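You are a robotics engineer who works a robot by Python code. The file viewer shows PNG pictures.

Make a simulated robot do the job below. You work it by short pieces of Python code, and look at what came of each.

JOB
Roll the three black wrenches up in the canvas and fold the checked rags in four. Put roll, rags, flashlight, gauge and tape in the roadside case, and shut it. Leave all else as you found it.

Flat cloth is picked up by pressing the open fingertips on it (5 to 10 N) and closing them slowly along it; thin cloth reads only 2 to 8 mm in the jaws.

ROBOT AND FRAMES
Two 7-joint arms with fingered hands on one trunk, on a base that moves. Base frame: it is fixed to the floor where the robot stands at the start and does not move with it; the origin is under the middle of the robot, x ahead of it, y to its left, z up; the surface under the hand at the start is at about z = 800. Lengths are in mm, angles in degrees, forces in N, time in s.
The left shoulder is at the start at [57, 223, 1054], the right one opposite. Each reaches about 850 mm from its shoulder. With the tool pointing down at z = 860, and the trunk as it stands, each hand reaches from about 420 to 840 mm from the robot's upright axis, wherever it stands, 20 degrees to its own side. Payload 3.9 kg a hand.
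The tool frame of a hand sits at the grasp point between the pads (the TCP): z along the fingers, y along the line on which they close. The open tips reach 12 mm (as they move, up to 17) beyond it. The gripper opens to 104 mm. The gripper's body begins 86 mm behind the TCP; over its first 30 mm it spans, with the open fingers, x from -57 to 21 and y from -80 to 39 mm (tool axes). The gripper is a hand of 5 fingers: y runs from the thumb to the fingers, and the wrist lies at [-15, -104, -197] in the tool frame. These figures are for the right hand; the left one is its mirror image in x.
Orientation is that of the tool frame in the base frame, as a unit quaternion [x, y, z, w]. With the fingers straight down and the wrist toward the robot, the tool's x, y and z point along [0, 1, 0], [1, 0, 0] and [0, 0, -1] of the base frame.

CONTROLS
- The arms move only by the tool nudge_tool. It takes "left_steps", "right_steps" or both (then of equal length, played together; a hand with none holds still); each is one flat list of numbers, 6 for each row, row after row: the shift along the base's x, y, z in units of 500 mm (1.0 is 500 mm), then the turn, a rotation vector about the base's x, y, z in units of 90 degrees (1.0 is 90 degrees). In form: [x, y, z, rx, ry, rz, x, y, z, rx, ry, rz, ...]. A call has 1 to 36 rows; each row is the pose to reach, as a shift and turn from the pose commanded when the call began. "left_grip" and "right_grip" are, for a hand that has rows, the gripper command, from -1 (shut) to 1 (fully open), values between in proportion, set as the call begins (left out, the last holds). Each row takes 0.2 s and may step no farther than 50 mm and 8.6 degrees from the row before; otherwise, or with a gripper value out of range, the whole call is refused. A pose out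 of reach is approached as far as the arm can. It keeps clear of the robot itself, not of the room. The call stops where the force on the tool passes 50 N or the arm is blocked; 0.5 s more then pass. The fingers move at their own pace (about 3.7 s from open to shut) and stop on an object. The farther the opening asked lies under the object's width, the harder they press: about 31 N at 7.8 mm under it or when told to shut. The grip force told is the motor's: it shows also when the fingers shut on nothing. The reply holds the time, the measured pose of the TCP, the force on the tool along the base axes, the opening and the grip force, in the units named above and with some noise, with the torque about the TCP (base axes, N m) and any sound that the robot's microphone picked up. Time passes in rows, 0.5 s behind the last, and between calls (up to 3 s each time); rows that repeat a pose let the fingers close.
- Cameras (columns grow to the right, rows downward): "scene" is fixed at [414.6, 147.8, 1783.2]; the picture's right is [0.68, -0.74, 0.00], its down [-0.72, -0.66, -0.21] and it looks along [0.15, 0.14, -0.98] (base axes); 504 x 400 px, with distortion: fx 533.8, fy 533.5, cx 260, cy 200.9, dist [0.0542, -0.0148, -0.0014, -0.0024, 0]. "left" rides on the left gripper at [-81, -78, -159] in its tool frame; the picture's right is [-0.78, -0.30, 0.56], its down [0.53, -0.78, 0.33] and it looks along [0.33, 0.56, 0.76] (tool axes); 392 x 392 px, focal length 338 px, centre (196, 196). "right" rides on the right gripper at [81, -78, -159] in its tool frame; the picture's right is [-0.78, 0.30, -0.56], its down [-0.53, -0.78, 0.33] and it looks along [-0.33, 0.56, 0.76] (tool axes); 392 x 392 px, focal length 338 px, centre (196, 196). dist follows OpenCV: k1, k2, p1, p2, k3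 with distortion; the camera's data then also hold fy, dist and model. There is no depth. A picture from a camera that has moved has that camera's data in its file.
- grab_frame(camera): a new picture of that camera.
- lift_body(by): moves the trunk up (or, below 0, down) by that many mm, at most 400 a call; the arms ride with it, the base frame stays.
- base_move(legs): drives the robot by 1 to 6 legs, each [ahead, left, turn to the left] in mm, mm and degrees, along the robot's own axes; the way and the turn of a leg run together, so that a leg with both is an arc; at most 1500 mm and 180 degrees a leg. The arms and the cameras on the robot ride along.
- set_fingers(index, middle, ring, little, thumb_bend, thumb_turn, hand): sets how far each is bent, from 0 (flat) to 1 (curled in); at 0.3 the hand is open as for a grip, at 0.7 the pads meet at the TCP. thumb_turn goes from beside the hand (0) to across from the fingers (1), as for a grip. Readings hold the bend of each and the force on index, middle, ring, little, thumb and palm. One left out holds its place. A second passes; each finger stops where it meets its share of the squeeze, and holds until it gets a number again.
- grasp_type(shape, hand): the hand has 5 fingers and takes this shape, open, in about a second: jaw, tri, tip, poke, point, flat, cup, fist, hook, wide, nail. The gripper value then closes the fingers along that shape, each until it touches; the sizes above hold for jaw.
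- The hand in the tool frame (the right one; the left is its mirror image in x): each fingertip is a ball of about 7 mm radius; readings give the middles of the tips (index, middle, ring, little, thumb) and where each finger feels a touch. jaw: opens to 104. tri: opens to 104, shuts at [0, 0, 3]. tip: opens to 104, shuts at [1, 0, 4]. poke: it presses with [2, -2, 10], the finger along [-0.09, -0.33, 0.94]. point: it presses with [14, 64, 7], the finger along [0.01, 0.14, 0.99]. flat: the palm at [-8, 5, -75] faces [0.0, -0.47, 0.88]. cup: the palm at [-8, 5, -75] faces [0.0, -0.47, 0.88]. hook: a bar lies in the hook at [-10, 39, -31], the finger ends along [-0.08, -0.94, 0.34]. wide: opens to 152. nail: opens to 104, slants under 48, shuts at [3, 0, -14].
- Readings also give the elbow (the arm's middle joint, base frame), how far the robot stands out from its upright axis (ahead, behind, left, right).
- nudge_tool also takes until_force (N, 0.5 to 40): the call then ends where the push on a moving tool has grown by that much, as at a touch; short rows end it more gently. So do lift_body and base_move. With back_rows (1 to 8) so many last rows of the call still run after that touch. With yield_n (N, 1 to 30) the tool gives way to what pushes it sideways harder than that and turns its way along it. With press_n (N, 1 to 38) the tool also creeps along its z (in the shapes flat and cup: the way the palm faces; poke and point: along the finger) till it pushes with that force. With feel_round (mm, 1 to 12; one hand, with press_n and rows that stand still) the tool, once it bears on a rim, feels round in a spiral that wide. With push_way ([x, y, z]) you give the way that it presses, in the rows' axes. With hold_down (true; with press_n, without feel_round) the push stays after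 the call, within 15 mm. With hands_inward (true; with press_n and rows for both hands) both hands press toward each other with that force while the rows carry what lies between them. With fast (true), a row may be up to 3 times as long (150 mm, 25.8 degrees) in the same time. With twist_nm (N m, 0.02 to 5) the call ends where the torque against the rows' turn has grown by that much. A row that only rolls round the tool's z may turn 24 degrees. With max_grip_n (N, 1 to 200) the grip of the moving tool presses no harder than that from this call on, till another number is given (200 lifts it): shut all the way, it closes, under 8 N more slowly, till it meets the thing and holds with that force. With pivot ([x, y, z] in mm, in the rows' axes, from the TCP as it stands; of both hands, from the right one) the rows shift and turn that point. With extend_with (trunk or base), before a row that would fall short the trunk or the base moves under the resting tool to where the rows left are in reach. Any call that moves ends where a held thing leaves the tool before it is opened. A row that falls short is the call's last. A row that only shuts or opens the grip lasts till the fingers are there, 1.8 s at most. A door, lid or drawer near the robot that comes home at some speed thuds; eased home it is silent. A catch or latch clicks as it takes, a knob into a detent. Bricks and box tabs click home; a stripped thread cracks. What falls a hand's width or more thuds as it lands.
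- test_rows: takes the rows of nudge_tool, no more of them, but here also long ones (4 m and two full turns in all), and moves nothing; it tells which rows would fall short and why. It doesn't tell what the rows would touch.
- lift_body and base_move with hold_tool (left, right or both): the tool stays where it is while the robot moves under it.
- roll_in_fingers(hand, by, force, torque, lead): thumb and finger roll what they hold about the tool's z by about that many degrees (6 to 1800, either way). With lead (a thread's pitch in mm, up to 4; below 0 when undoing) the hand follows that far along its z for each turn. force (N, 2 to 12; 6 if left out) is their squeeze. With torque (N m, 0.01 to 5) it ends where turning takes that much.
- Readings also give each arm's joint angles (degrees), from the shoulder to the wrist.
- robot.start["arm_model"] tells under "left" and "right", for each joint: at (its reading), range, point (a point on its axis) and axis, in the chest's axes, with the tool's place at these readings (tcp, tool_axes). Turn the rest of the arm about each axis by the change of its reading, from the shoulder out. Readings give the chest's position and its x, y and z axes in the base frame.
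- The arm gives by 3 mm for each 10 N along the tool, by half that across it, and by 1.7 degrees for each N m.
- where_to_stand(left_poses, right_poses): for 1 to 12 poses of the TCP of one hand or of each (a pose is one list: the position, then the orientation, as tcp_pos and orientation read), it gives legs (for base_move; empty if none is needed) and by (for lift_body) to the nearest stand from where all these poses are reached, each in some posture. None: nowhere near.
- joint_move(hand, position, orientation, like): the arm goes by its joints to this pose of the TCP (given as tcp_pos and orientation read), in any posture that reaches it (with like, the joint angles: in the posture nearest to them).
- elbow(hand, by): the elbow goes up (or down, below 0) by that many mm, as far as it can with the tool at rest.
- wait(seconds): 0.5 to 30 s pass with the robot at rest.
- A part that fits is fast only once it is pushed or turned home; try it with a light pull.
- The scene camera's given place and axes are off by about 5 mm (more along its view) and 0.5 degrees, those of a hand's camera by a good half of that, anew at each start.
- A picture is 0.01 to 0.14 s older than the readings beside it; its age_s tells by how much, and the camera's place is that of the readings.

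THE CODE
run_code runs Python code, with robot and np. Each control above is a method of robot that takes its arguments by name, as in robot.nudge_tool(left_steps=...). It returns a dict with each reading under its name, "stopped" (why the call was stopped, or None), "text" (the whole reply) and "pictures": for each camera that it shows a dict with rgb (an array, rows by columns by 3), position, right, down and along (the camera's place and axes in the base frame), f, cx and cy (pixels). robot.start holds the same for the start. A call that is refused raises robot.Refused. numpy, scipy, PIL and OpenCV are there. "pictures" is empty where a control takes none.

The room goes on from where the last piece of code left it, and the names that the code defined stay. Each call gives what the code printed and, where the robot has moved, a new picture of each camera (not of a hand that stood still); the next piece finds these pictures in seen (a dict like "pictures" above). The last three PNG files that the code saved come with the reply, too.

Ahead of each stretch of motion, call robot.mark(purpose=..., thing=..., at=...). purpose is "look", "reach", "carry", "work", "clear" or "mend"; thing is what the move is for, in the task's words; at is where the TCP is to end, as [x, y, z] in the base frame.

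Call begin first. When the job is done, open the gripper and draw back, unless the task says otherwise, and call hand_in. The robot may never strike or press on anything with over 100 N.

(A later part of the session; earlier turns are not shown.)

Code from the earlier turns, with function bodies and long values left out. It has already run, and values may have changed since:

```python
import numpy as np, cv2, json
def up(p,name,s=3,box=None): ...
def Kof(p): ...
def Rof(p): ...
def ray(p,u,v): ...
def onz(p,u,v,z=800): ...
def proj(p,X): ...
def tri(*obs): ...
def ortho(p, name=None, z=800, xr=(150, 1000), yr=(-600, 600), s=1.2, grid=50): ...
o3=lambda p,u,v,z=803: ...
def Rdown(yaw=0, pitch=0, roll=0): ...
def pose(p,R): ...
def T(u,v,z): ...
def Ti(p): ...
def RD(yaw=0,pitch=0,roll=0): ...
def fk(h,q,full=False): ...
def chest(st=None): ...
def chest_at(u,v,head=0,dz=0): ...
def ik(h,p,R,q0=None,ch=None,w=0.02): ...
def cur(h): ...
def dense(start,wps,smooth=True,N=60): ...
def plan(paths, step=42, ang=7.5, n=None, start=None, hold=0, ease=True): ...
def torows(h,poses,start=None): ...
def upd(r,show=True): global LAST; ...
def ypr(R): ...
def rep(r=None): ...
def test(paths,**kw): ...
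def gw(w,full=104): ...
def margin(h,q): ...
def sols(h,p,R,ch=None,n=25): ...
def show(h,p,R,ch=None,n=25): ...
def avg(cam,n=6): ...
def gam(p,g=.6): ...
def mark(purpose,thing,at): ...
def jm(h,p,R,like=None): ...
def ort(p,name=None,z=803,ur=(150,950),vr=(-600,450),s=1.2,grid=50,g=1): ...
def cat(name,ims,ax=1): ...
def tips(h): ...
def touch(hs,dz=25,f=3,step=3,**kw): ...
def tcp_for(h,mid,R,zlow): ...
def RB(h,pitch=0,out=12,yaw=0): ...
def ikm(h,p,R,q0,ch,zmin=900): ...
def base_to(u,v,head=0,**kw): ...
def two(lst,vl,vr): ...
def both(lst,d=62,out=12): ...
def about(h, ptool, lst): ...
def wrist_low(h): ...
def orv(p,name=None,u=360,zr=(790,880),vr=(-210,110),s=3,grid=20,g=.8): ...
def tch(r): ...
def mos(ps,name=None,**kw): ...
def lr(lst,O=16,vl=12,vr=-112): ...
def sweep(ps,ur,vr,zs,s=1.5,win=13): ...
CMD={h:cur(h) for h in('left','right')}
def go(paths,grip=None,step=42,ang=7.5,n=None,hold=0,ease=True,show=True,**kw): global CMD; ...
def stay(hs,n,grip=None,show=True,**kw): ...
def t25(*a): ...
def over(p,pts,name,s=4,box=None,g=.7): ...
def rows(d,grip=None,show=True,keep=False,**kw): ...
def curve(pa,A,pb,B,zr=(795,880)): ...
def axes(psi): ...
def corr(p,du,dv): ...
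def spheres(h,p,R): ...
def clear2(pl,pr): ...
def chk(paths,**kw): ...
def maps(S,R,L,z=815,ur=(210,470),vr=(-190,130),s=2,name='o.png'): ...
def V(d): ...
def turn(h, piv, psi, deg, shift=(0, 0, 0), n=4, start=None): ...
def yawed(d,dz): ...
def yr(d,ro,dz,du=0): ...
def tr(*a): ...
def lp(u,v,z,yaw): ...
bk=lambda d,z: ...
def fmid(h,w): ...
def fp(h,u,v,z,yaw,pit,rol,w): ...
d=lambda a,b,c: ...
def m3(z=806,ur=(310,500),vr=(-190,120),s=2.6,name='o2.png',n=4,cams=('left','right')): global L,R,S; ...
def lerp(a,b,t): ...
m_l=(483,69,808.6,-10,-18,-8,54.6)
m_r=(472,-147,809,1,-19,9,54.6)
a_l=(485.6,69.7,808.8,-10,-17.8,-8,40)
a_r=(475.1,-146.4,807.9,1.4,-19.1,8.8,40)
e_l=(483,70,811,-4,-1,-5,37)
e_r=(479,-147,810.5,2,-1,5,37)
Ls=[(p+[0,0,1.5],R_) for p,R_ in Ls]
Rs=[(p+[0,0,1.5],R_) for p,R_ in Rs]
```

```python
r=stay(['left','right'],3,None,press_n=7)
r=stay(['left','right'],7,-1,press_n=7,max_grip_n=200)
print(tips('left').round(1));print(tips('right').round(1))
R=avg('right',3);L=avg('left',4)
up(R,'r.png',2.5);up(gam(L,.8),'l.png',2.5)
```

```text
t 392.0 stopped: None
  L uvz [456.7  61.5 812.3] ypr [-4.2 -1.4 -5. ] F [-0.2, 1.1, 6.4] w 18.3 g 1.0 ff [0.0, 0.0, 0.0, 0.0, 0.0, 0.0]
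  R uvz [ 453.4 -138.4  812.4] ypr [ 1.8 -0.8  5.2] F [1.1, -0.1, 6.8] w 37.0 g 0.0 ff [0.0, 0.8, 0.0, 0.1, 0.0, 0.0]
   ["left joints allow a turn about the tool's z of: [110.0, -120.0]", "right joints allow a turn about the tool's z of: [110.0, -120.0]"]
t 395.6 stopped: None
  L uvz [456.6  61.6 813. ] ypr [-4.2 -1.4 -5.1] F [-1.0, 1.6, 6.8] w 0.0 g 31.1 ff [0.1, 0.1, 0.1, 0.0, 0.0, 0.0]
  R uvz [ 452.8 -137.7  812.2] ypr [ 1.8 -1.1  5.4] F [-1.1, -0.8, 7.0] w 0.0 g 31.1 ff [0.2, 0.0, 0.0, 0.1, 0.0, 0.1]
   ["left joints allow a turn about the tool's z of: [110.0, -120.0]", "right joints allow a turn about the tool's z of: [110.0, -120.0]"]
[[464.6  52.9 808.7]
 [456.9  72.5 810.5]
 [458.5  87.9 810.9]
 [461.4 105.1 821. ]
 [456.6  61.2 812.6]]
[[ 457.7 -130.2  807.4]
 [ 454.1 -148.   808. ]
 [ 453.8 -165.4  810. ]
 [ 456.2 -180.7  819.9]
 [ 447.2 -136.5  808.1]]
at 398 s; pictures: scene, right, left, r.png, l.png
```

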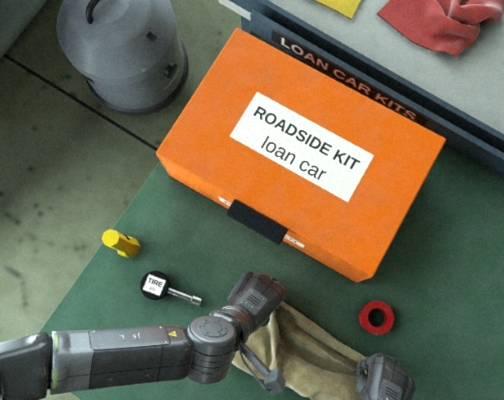

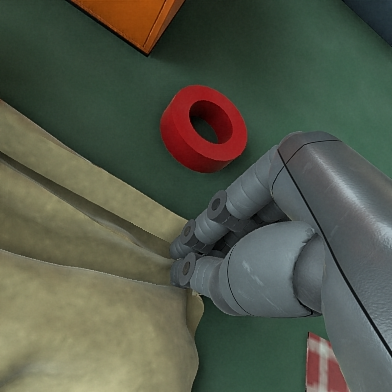

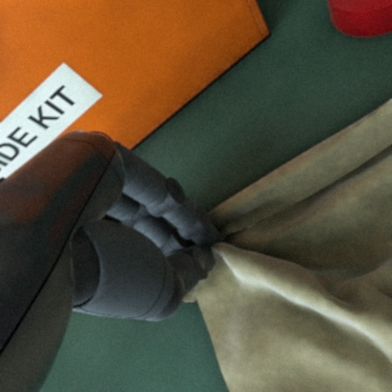

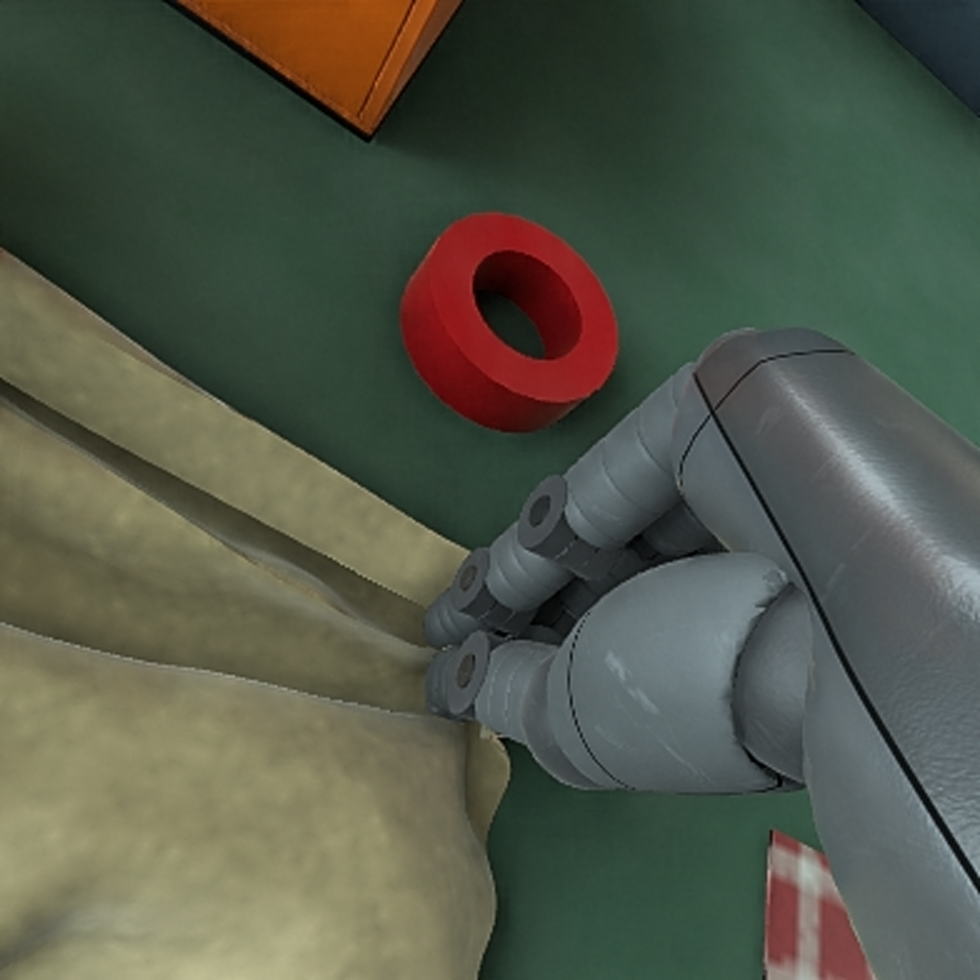

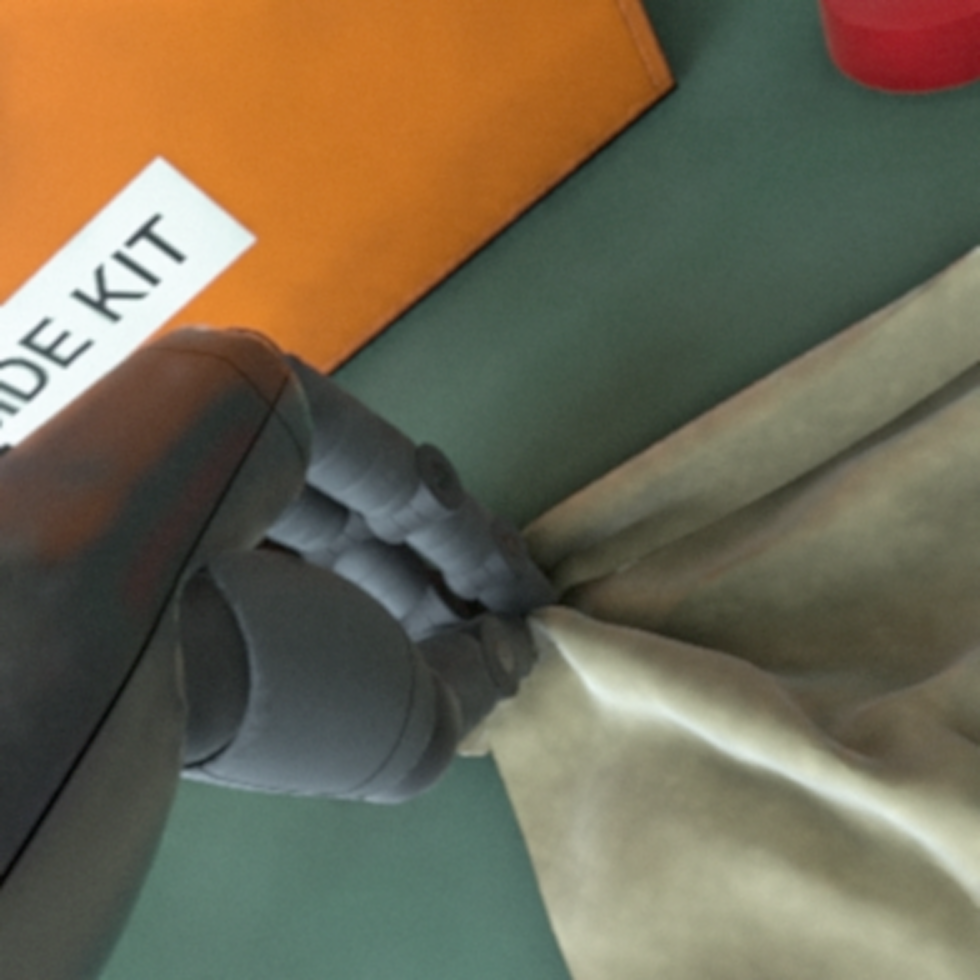

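```python
def arc(c,r,a0,a1,n,v0,v1,yaw,p0,p1,rol,zc=806):
    out=[]
    for t in np.linspace(0,1,n+1)[1:]:
        a=np.radians(a0+(a1-a0)*t);rr=r[0]+(r[1]-r[0])*t
        out.append((T(c+rr*np.cos(a),v0+(v1-v0)*t,zc+rr*np.sin(a)),RD(yaw,p0+(p1-p0)*t,rol)))
    return out
Ls=arc(345,(111,104),4,140,11,61.6,58,-4,-1,-6,-5.5)
Rs=arc(368,(85,88),4,140,11,-137.7,-142,2,-1,-6,5.5)
Ls+=Ls[-1:]*1;Rs+=Rs[-1:]*1
print([clear2(a,b) for a,b in zip(Ls,Rs)])
print(robot.test_rows(left_steps=torows('left',Ls,cur('left')),right_steps=torows('right',Rs,cur('right')))['text'][:100])
CMD['left']=cur('left');CMD['right']=cur('right')
r=rows({'left':Ls,'right':Rs},keep=True)
m3(cams=('scene','left','right'),s=2,ur=(290,470),n=3)
up(R,'r.png',2.5);up(gam(L,.8),'l.png',2.5)
```

```text
[(25, 170), (26, 170), (27, 171), (28, 171), (29, 171), (30, 172), (31, 172), (33, 172), (33, 172), (34, 173), (34, 173), (34, 173)]
every row is in reach
left fingertips at the last pose, as now bent (base frame): [[259.0, 97.0, 864
t 403.8 stopped: None
  L uvz [264.7  58.3 869.2] ypr [-3.8 -6.2 -5.4] F [-0.5, 1.0, 0.0] w 0.0 g 31.1 ff [0.0, 0.1, 0.0, 0.1, 0.0, 0.0]
  R uvz [ 300.  -142.8  858.6] ypr [ 2.  -6.2  5. ] F [0.0, 0.1, 0.1] w 0.0 g 30.6 ff [0.1, 0.0, 0.0, 0.1, 0.0, 0.1]
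   ["left joints allow a turn about the tool's z of: [240.0, -130.0]", "right joints allow a turn about the tool's z of: [130.0, -230.0]"]
at 404 s; pictures: scene, right, left, o2.png, r.png, l.png
```

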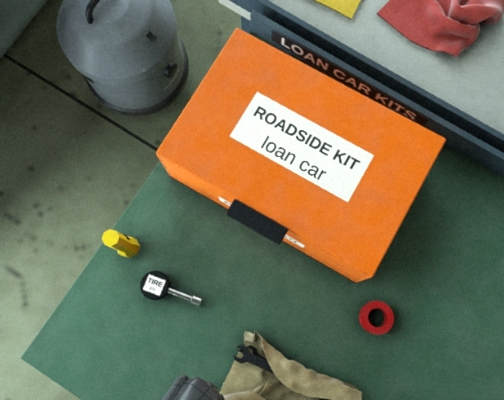

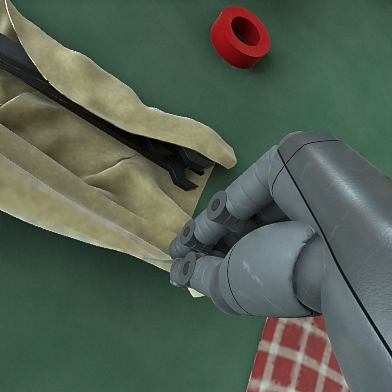

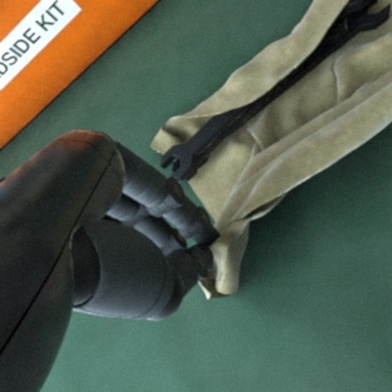

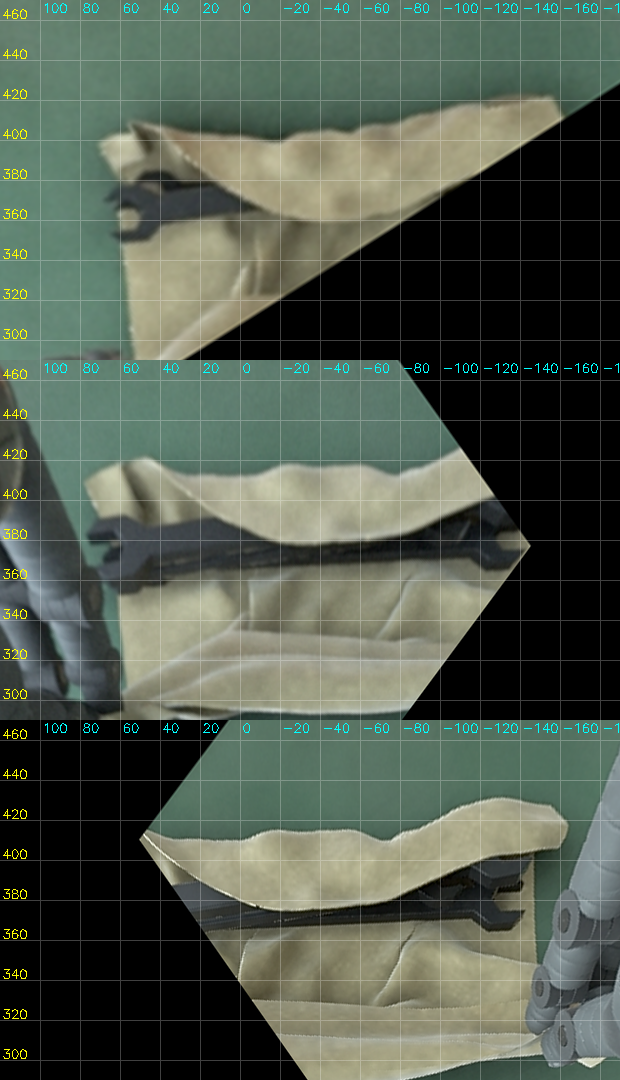

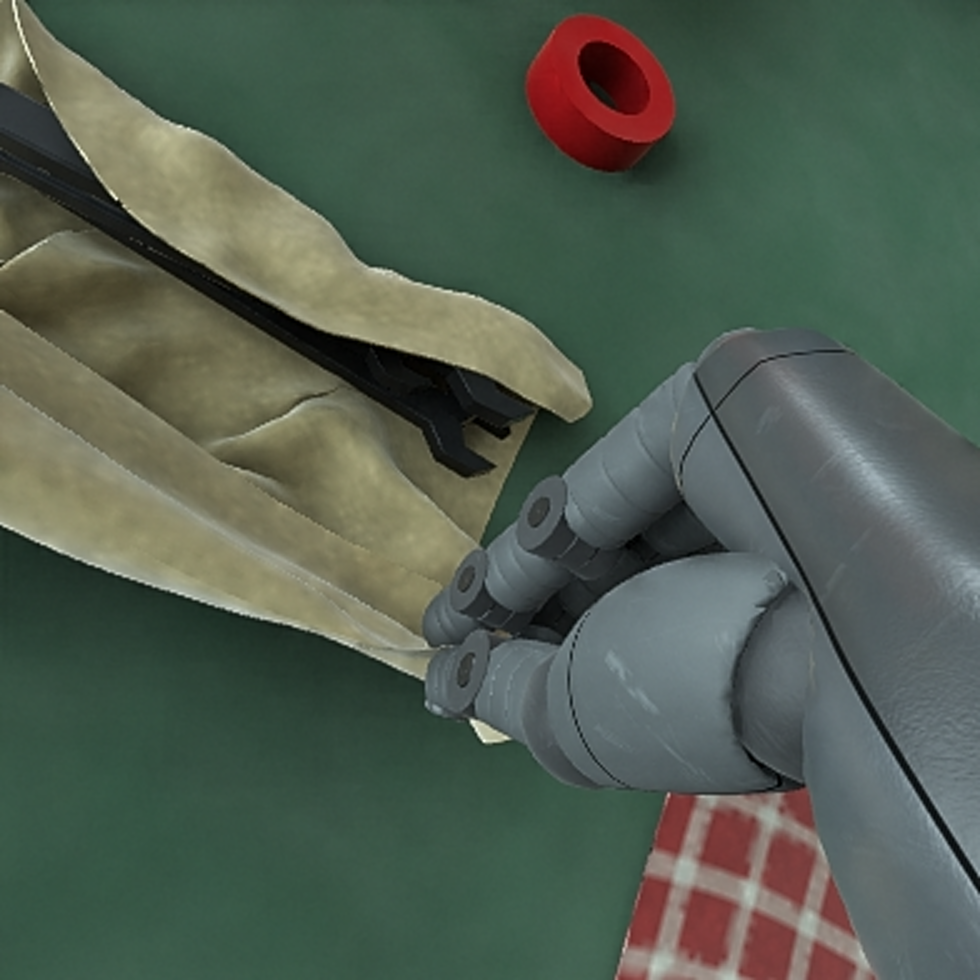

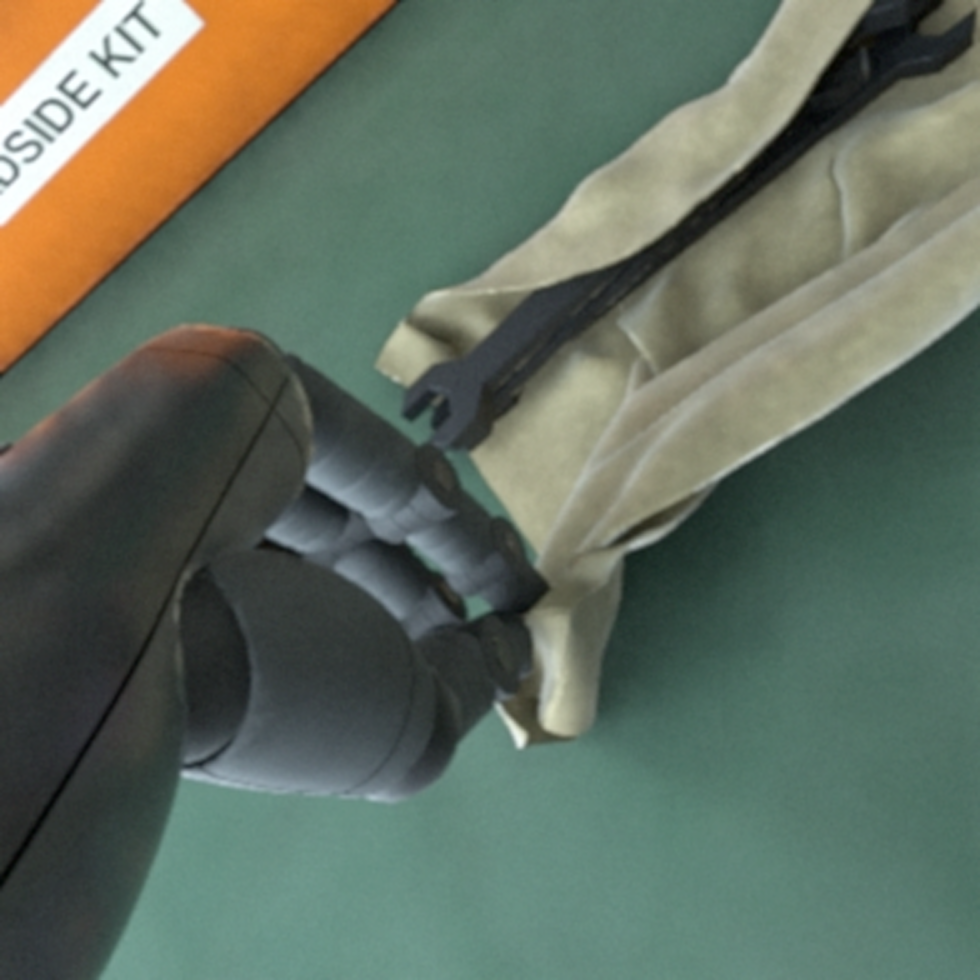

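```python
Ls=[(T(u,60,z),RD(-4,-8,-5.5)) for u,z in ((250,857),(238,842),(230,828),(227,819))]
Rs=[(T(u,-143,z),RD(2,-8,5.5)) for u,z in ((287,849),(277,837),(270,826),(268,819))]
r=rows({'left':Ls,'right':Rs},show=False)
up_=lambda P,z,du=0:(P[0]+V(np.array([du,0,z],float)),P[1])
r=rows({'left':[up_(Ls[-1],z) for z in (0,1,2,4)],'right':[up_(Rs[-1],z) for z in (0,1,2,4)]},grip={'left':gw(44),'right':gw(44)},keep=True,show=False)
r=go({'left':[up_(Ls[-1],35,2),(T(262,58,885),RD(-6,-16,-8))],'right':[up_(Rs[-1],35,2),(T(292,-140,885),RD(4,-16,8))]},step=28)
m3(cams=('scene','left','right'),s=1.8,ur=(170,440),n=4)
up(R,'r.png',2.5);up(gam(L,.8),'l.png',2.5)
```

```text
t 408.1 stopped: None
  L uvz [262.2  57.1 885. ] ypr [ -6.3 -15.9  -8.1] F [-0.1, 0.4, -0.3] w 44.7 g 0.0 ff [0.1, 0.1, 0.0, 0.0, 0.0, 0.0]
  R uvz [ 292.7 -139.7  885. ] ypr [  4.3 -16.    8.2] F [0.3, -0.1, 0.0] w 44.5 g 0.1 ff [0.0, 0.0, 0.0, 0.0, 0.0, 0.0]
   ["left joints allow a turn about the tool's z of: [220.0, -140.0]", "right joints allow a turn about the tool's z of: [140.0, -210.0]"]
at 408 s; pictures: scene, right, left, o2.png, r.png, l.png
```

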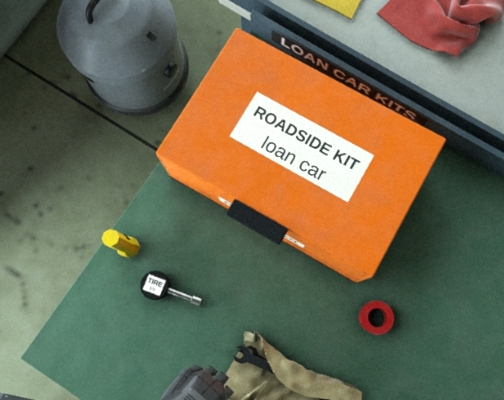

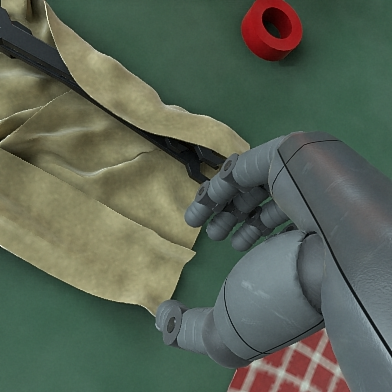

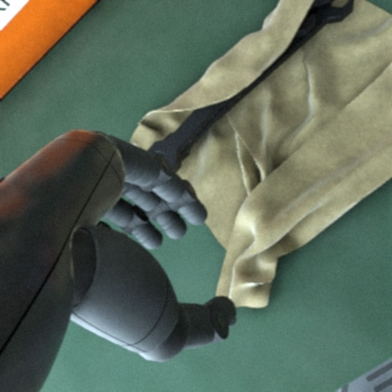

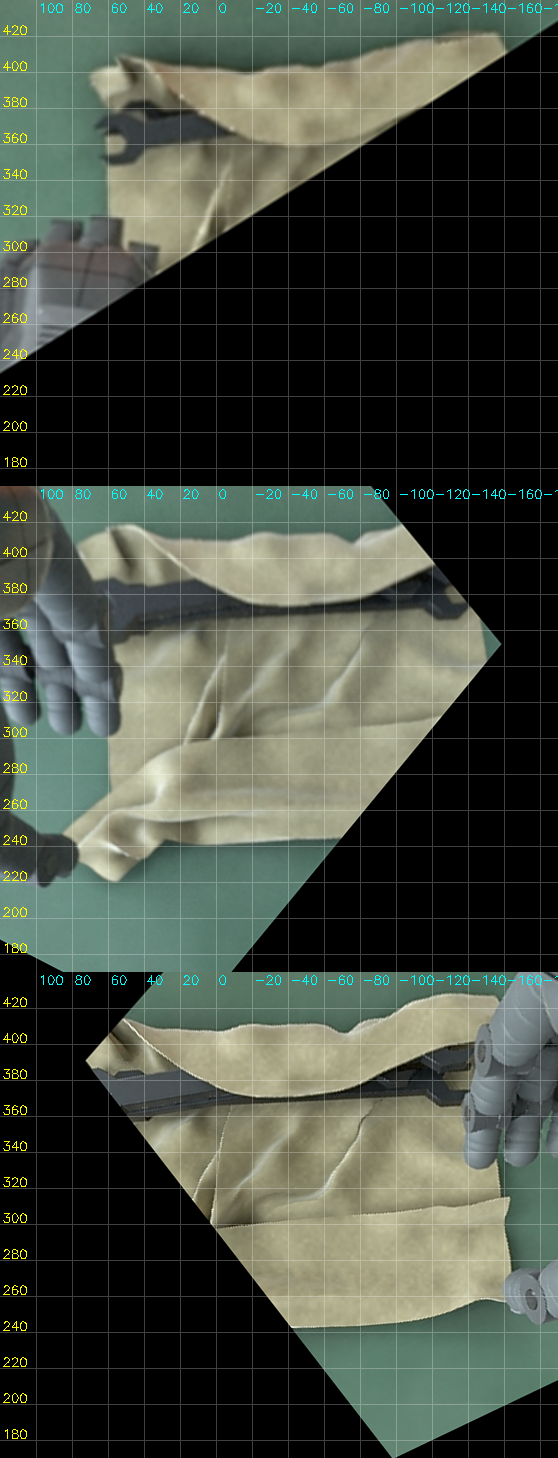

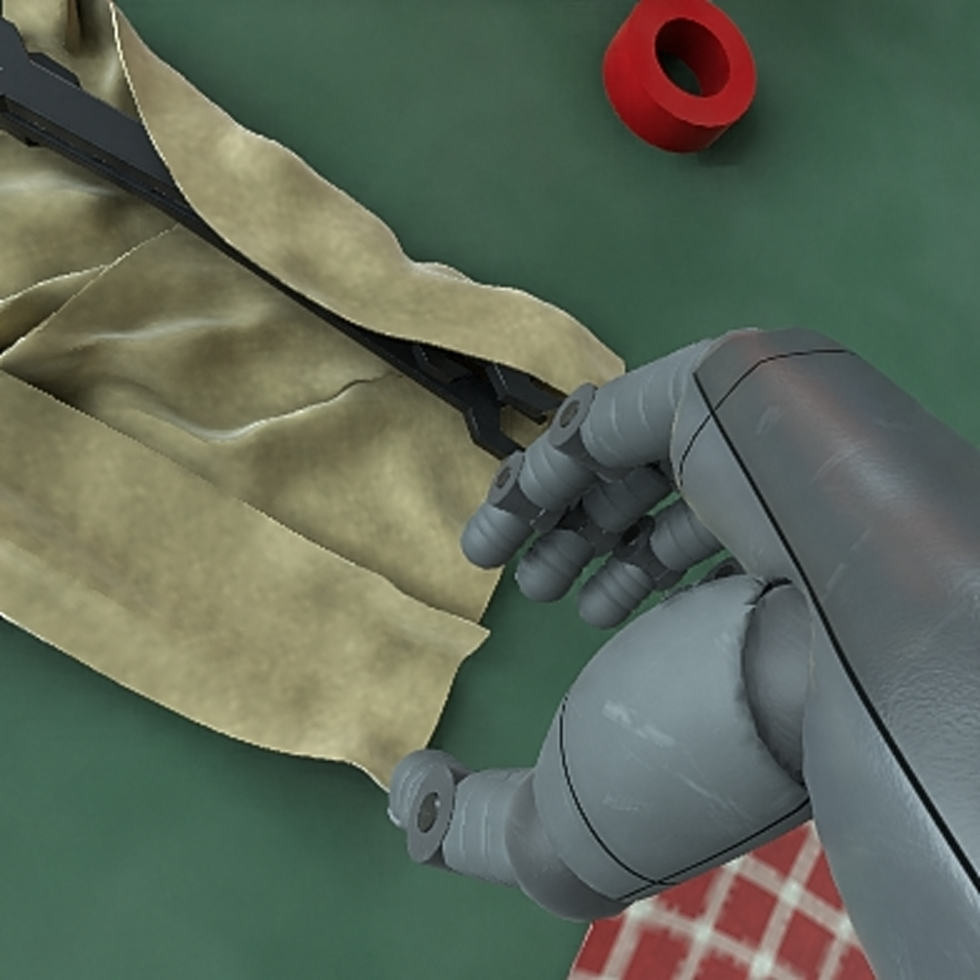

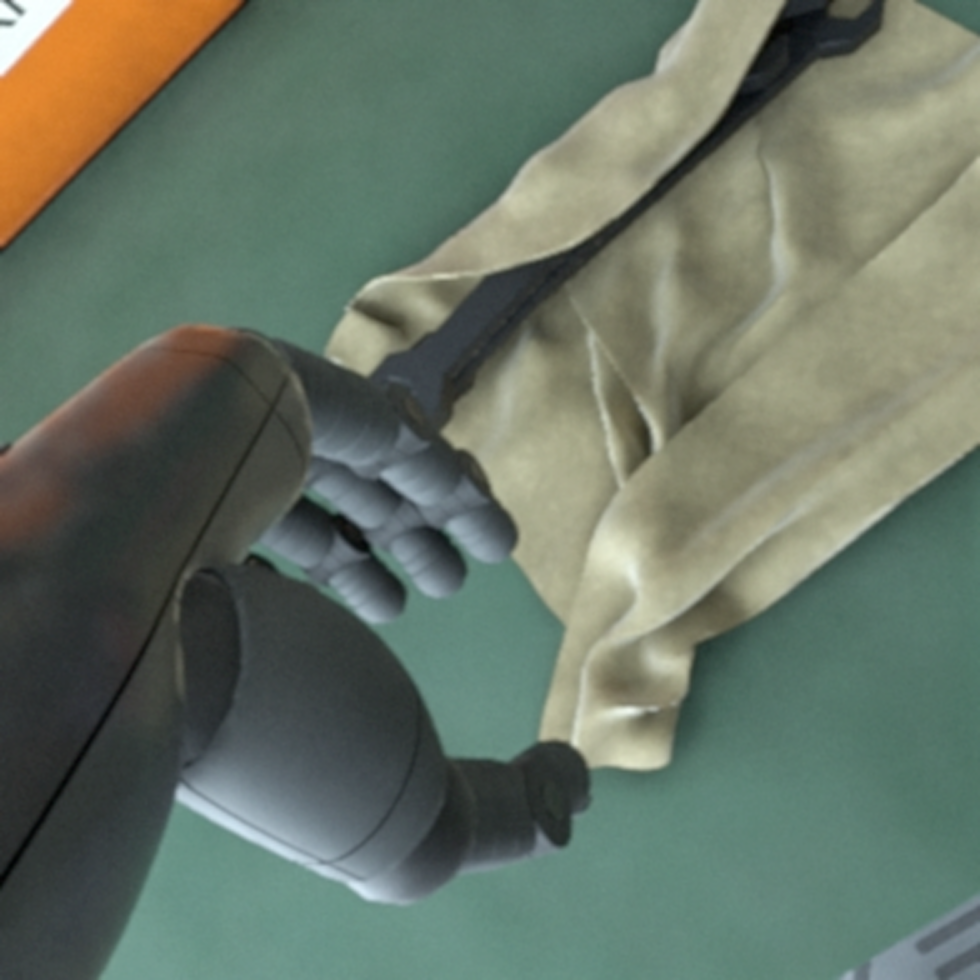

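```python
W=44
A_l=(332,40,0,-8,-22,-8,W);A_r=(346,-126,0,6,-22,9,W)
z_=lambda A,z:A[:2]+(z,)+A[3:]
Ls=[fp('left',*z_(A_l,z)) for z in (835,816)];Rs=[fp('right',*z_(A_r,z)) for z in (835,816)]
chk({'left':Ls,'right':Rs},step=30)
```

```text
cam/body clearance [(22, 142), (4, 122), (2, 119)]
3 rows: every row is in reach
at 408 s; pictures: scene
```

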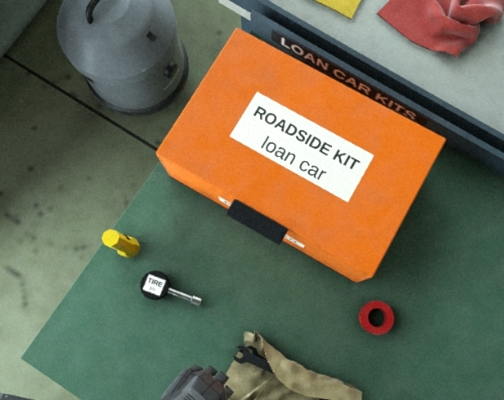

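```python
A_l=(332,41,0,-8,-22,-11,W);A_r=(346,-126,0,6,-22,12,W)
Ls=[fp('left',*z_(A_l,z)) for z in (835,814)];Rs=[fp('right',*z_(A_r,z)) for z in (835,814)]
chk({'left':Ls,'right':Rs},step=30)
mark('mend','canvas',Rs[-1][0])
r=go({'left':Ls,'right':Rs},step=30,show=False)
print(tips('left').round(1)[:3].tolist(),tips('right').round(1)[:3].tolist())
tl=tips('left')[1:3,2].min();trr=tips('right')[1:3,2].min()
pl_,Rl_=cur('left');pr,Rr=cur('right')
zl=807.0-tl;zr=806.8-trr
CMD['left']=cur('left');CMD['right']=cur('right')
r=rows({'left':[(pl_+d(0,0,zl*t),Rl_) for t in (.6,1,1)],'right':[(pr+d(0,0,zr*t),Rr) for t in (.6,1,1)]},keep=True)
print(tips('left').round(1)[:3].tolist(),tips('right').round(1)[:3].tolist())
```

```text
cam/body clearance [(30, 143), (22, 125), (23, 123)]
3 rows: every row is in reach
[[330.4, 25.0, 818.0], [330.7, 42.4, 816.4], [335.8, 57.8, 816.9]] [[343.5, -109.9, 817.8], [345.6, -127.2, 814.8], [350.2, -143.6, 814.1]]
t 410.5 stopped: None
  L uvz [306.7  36.8 823.3] ypr [ -7.8 -21.7 -10.6] F [-1.2, 0.6, 6.7] w 44.3 g 0.0 ff [0.1, 0.0, 1.1, 0.1, 0.1, 0.0]
  R uvz [ 320.2 -122.1  824.1] ypr [  6.  -21.8  11.8] F [-0.2, -0.1, 1.7] w 44.3 g 0.1 ff [0.0, 0.5, 0.2, 0.0, 0.0, 0.0]
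   ["left joints allow a turn about the tool's z of: [150.0, -150.0]", "right joints allow a turn about the tool's z of: [140.0, -140.0]"]
[[331.3, 24.6, 809.8], [332.3, 42.5, 807.0], [336.8, 57.2, 807.6]] [[344.1, -110.2, 810.9], [345.8, -125.4, 808.4], [349.9, -144.5, 808.2]]
at 411 s; pictures: scene, right, left
```

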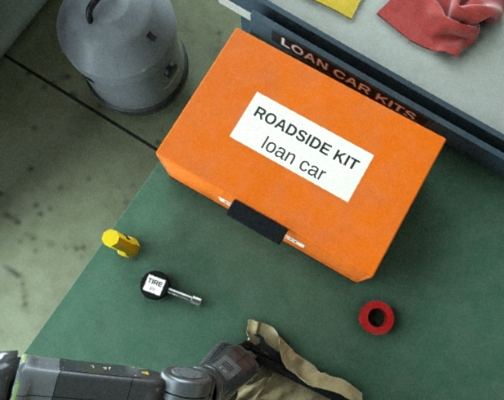

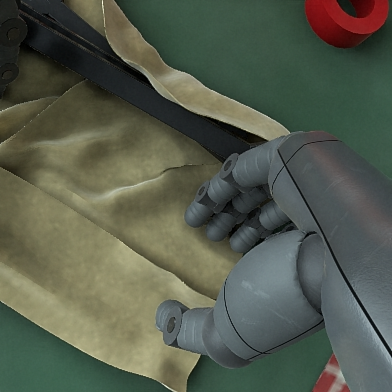

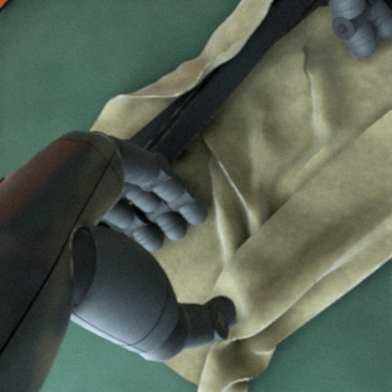

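```python
m3(z=812,cams=('scene','left','right'),s=2.2,ur=(290,450),n=4)
up(gam(R,.7),'r.png',3.2,(0,0,310,250));up(gam(L,.7),'l.png',3.2,(80,0,392,250))
```

```text
at 411 s; pictures: o2.png, r.png, l.png
```

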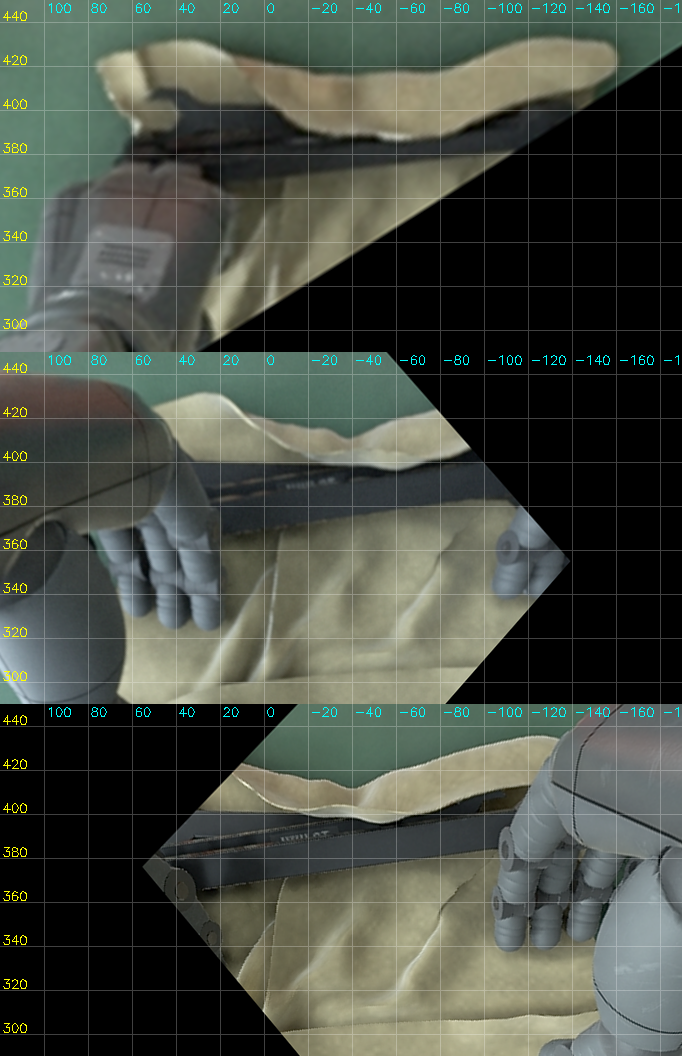

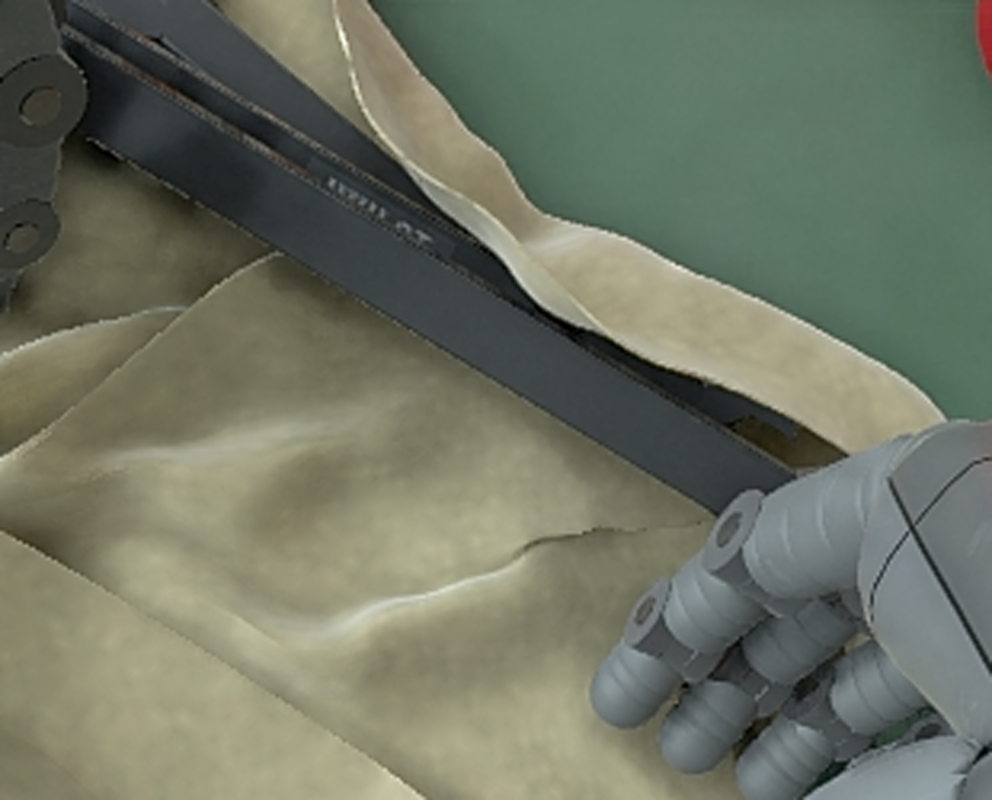

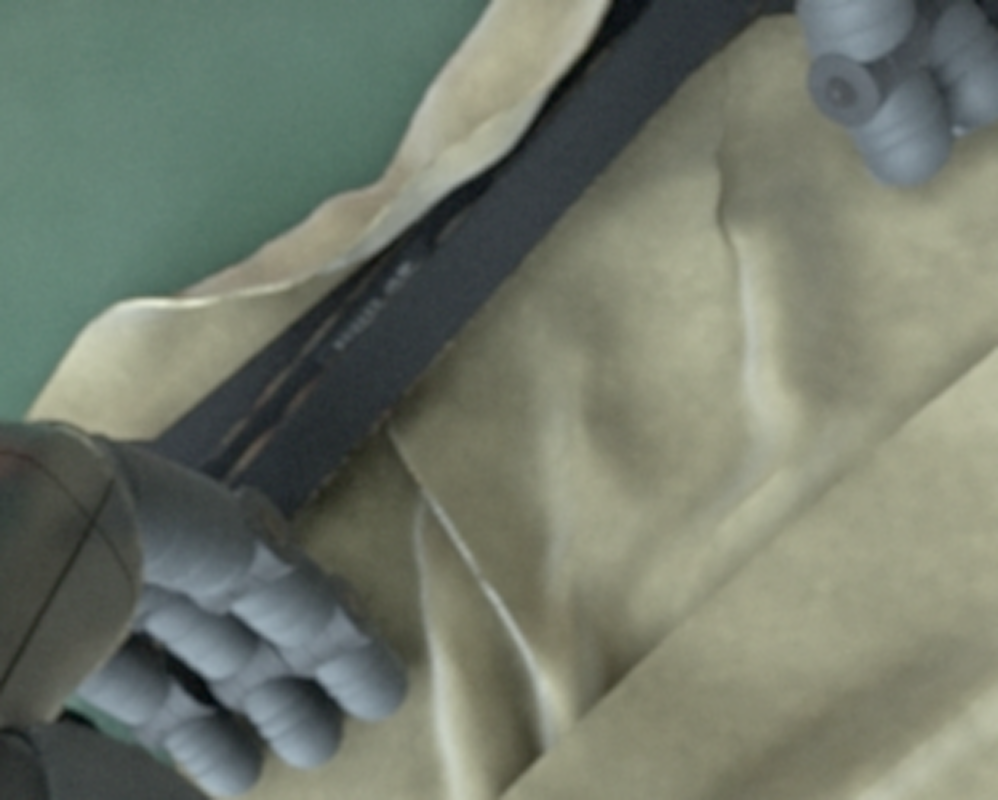

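```python
a_l=(332.3,42.5,807,-7.8,-21.7,-10.6,44.3);a_r=(345.8,-125.4,808.4,6,-21.8,11.8,44.3)
p0l=fp('left',*a_l);p0r=fp('right',*a_r)
oL=cur('left')[0]-p0l[0];oR=cur('right')[0]-p0r[0]
b_l=(330,47,807,-6,-14,-10,44.3);b_r=(343,-130,807.2,6,-14,11,44.3)
c_l=(326,72,807,-4,-13,-7,44.3);c_r=(346,-156,807.2,5,-13,7,44.3)
Ls=[fp('left',*lerp(a_l,b_l,t)) for t in (.5,1)]+[fp('left',*lerp(b_l,c_l,t)) for t in np.linspace(0,1,7)[1:]]
Rs=[fp('right',*lerp(a_r,b_r,t)) for t in (.5,1)]+[fp('right',*lerp(b_r,c_r,t)) for t in np.linspace(0,1,7)[1:]]
Ls=[(p+oL,q) for p,q in Ls];Rs=[(p+oR,q) for p,q in Rs]
CMD['left']=cur('left');CMD['right']=cur('right')
r=rows({'left':Ls,'right':Rs},keep=True)
print(tips('left').round(1).tolist(),tips('right').round(1).tolist())
m3(z=808,cams=('scene','left','right'),s=2,ur=(230,450),n=4)
up(gam(R,.7),'r.png',2.5);up(gam(L,.7),'l.png',2.5)
```

```text
t 413.3 stopped: None
  L uvz [299.   61.6 819.6] ypr [ -4.3 -12.8  -7.3] F [1.5, -1.7, 5.6] w 44.7 g 0.0 ff [0.0, 1.8, 0.0, 0.1, 0.1, 0.0]
  R uvz [ 317.8 -150.   819.1] ypr [  5.1 -12.8   7. ] F [-0.3, 2.0, 3.1] w 44.5 g 0.1 ff [0.0, 0.1, 0.1, 0.0, 0.1, 0.0]
   ["left joints allow a turn about the tool's z of: [210.0, -140.0]", "right joints allow a turn about the tool's z of: [140.0, -210.0]"]
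[[326.4, 52.1, 809.8], [327.1, 68.2, 808.0], [330.0, 85.7, 808.0], [335.8, 102.1, 819.0], [269.8, 64.3, 822.7]] [[344.0, -139.9, 809.2], [345.5, -156.9, 807.4], [349.0, -174.6, 808.2], [354.3, -189.3, 819.4], [287.9, -153.8, 822.9]]
at 413 s; pictures: scene, right, left, o2.png, r.png, l.png
```

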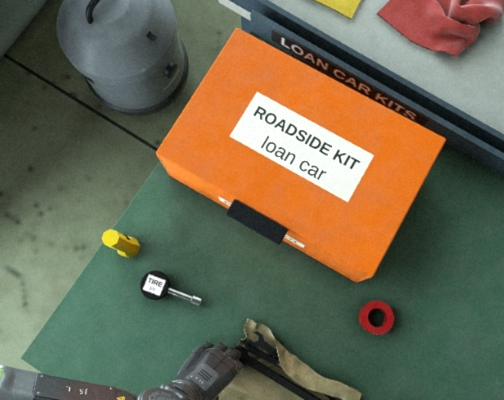

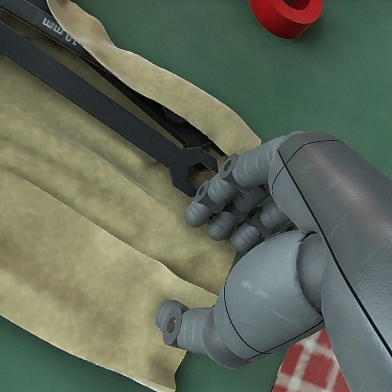

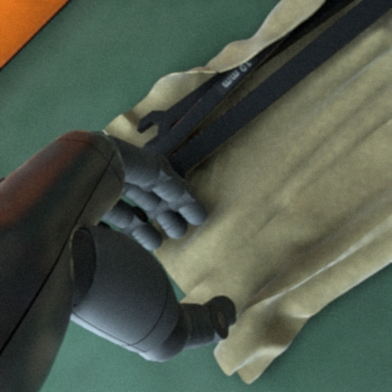

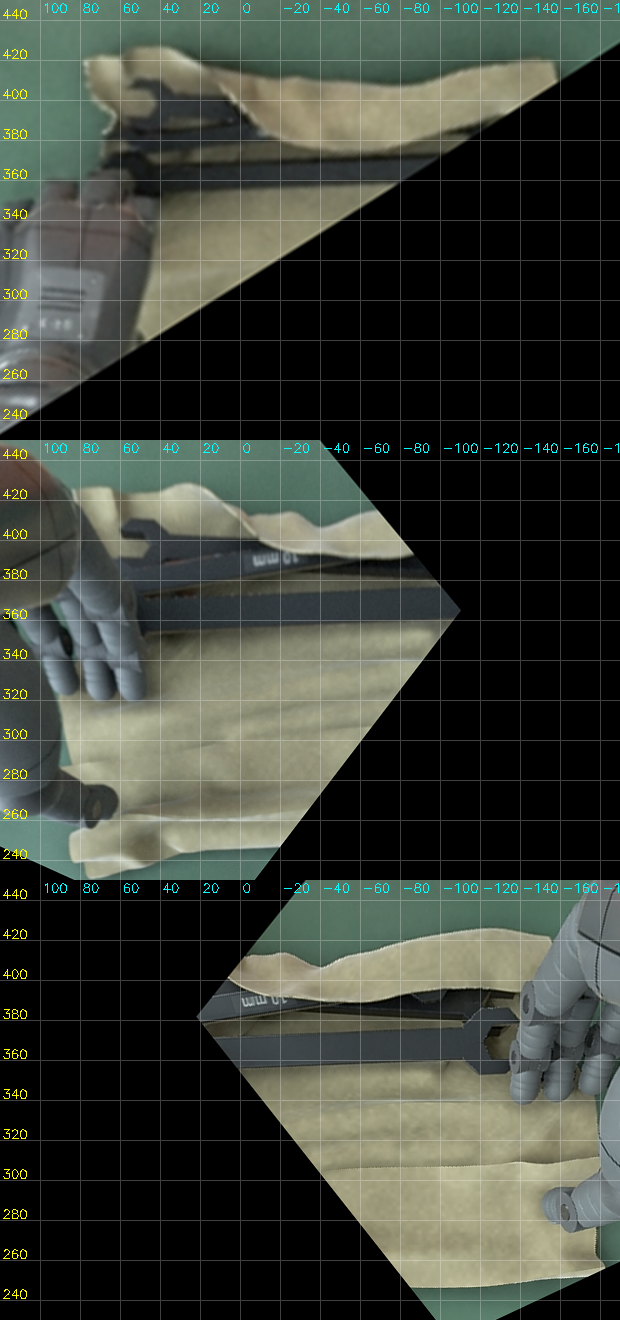

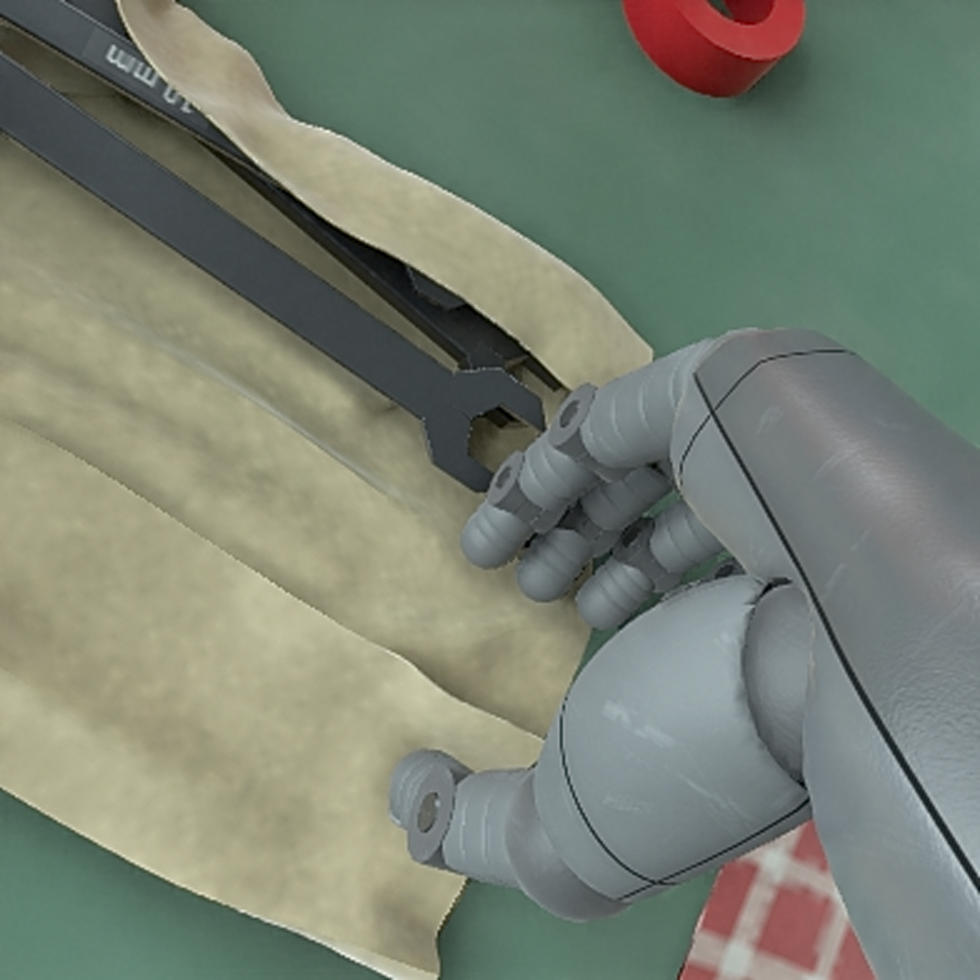

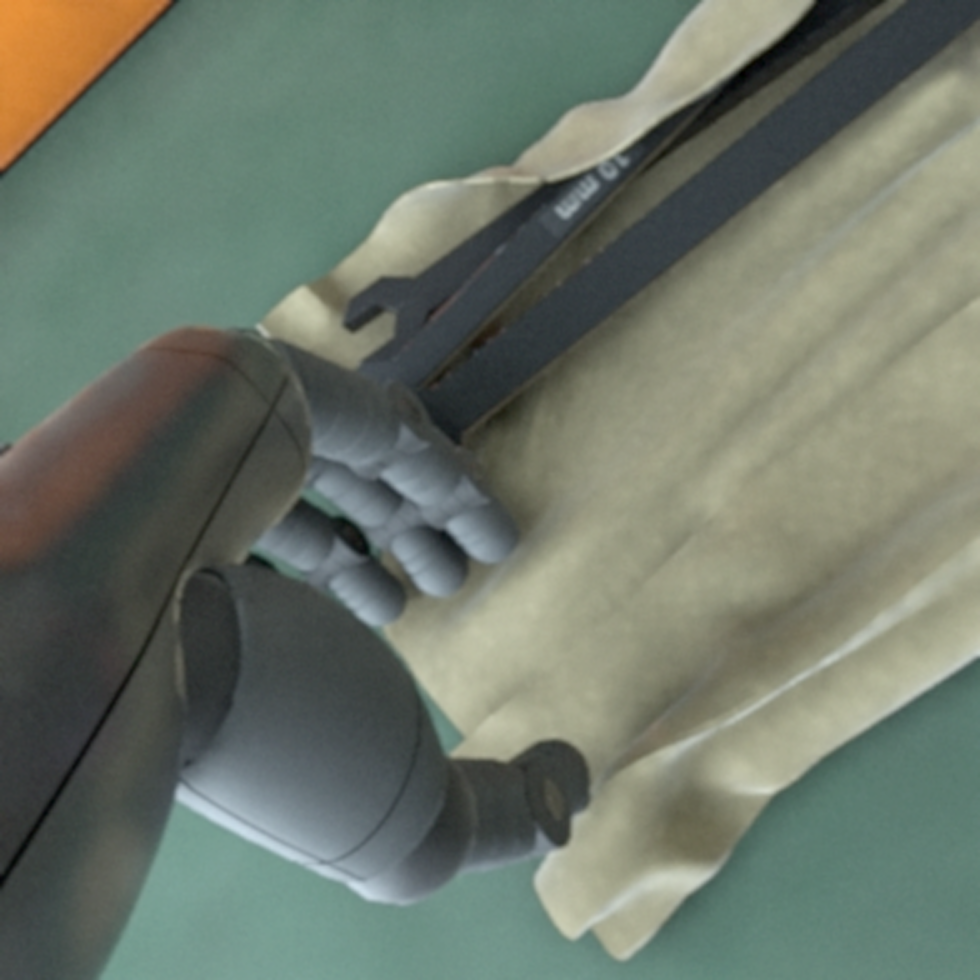

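```python
R72,L72,S72=avg('right',6),avg('left',8),avg('scene',8)
up(gam(S72,.7),'s.png',7,(225,310,375,400))
up(gam(R72,.75),'r.png',3.6,(0,0,290,220));up(gam(L72,.75),'l.png',4,(90,0,350,190))
```

```text
at 413 s; pictures: s.png, r.png, l.png
```

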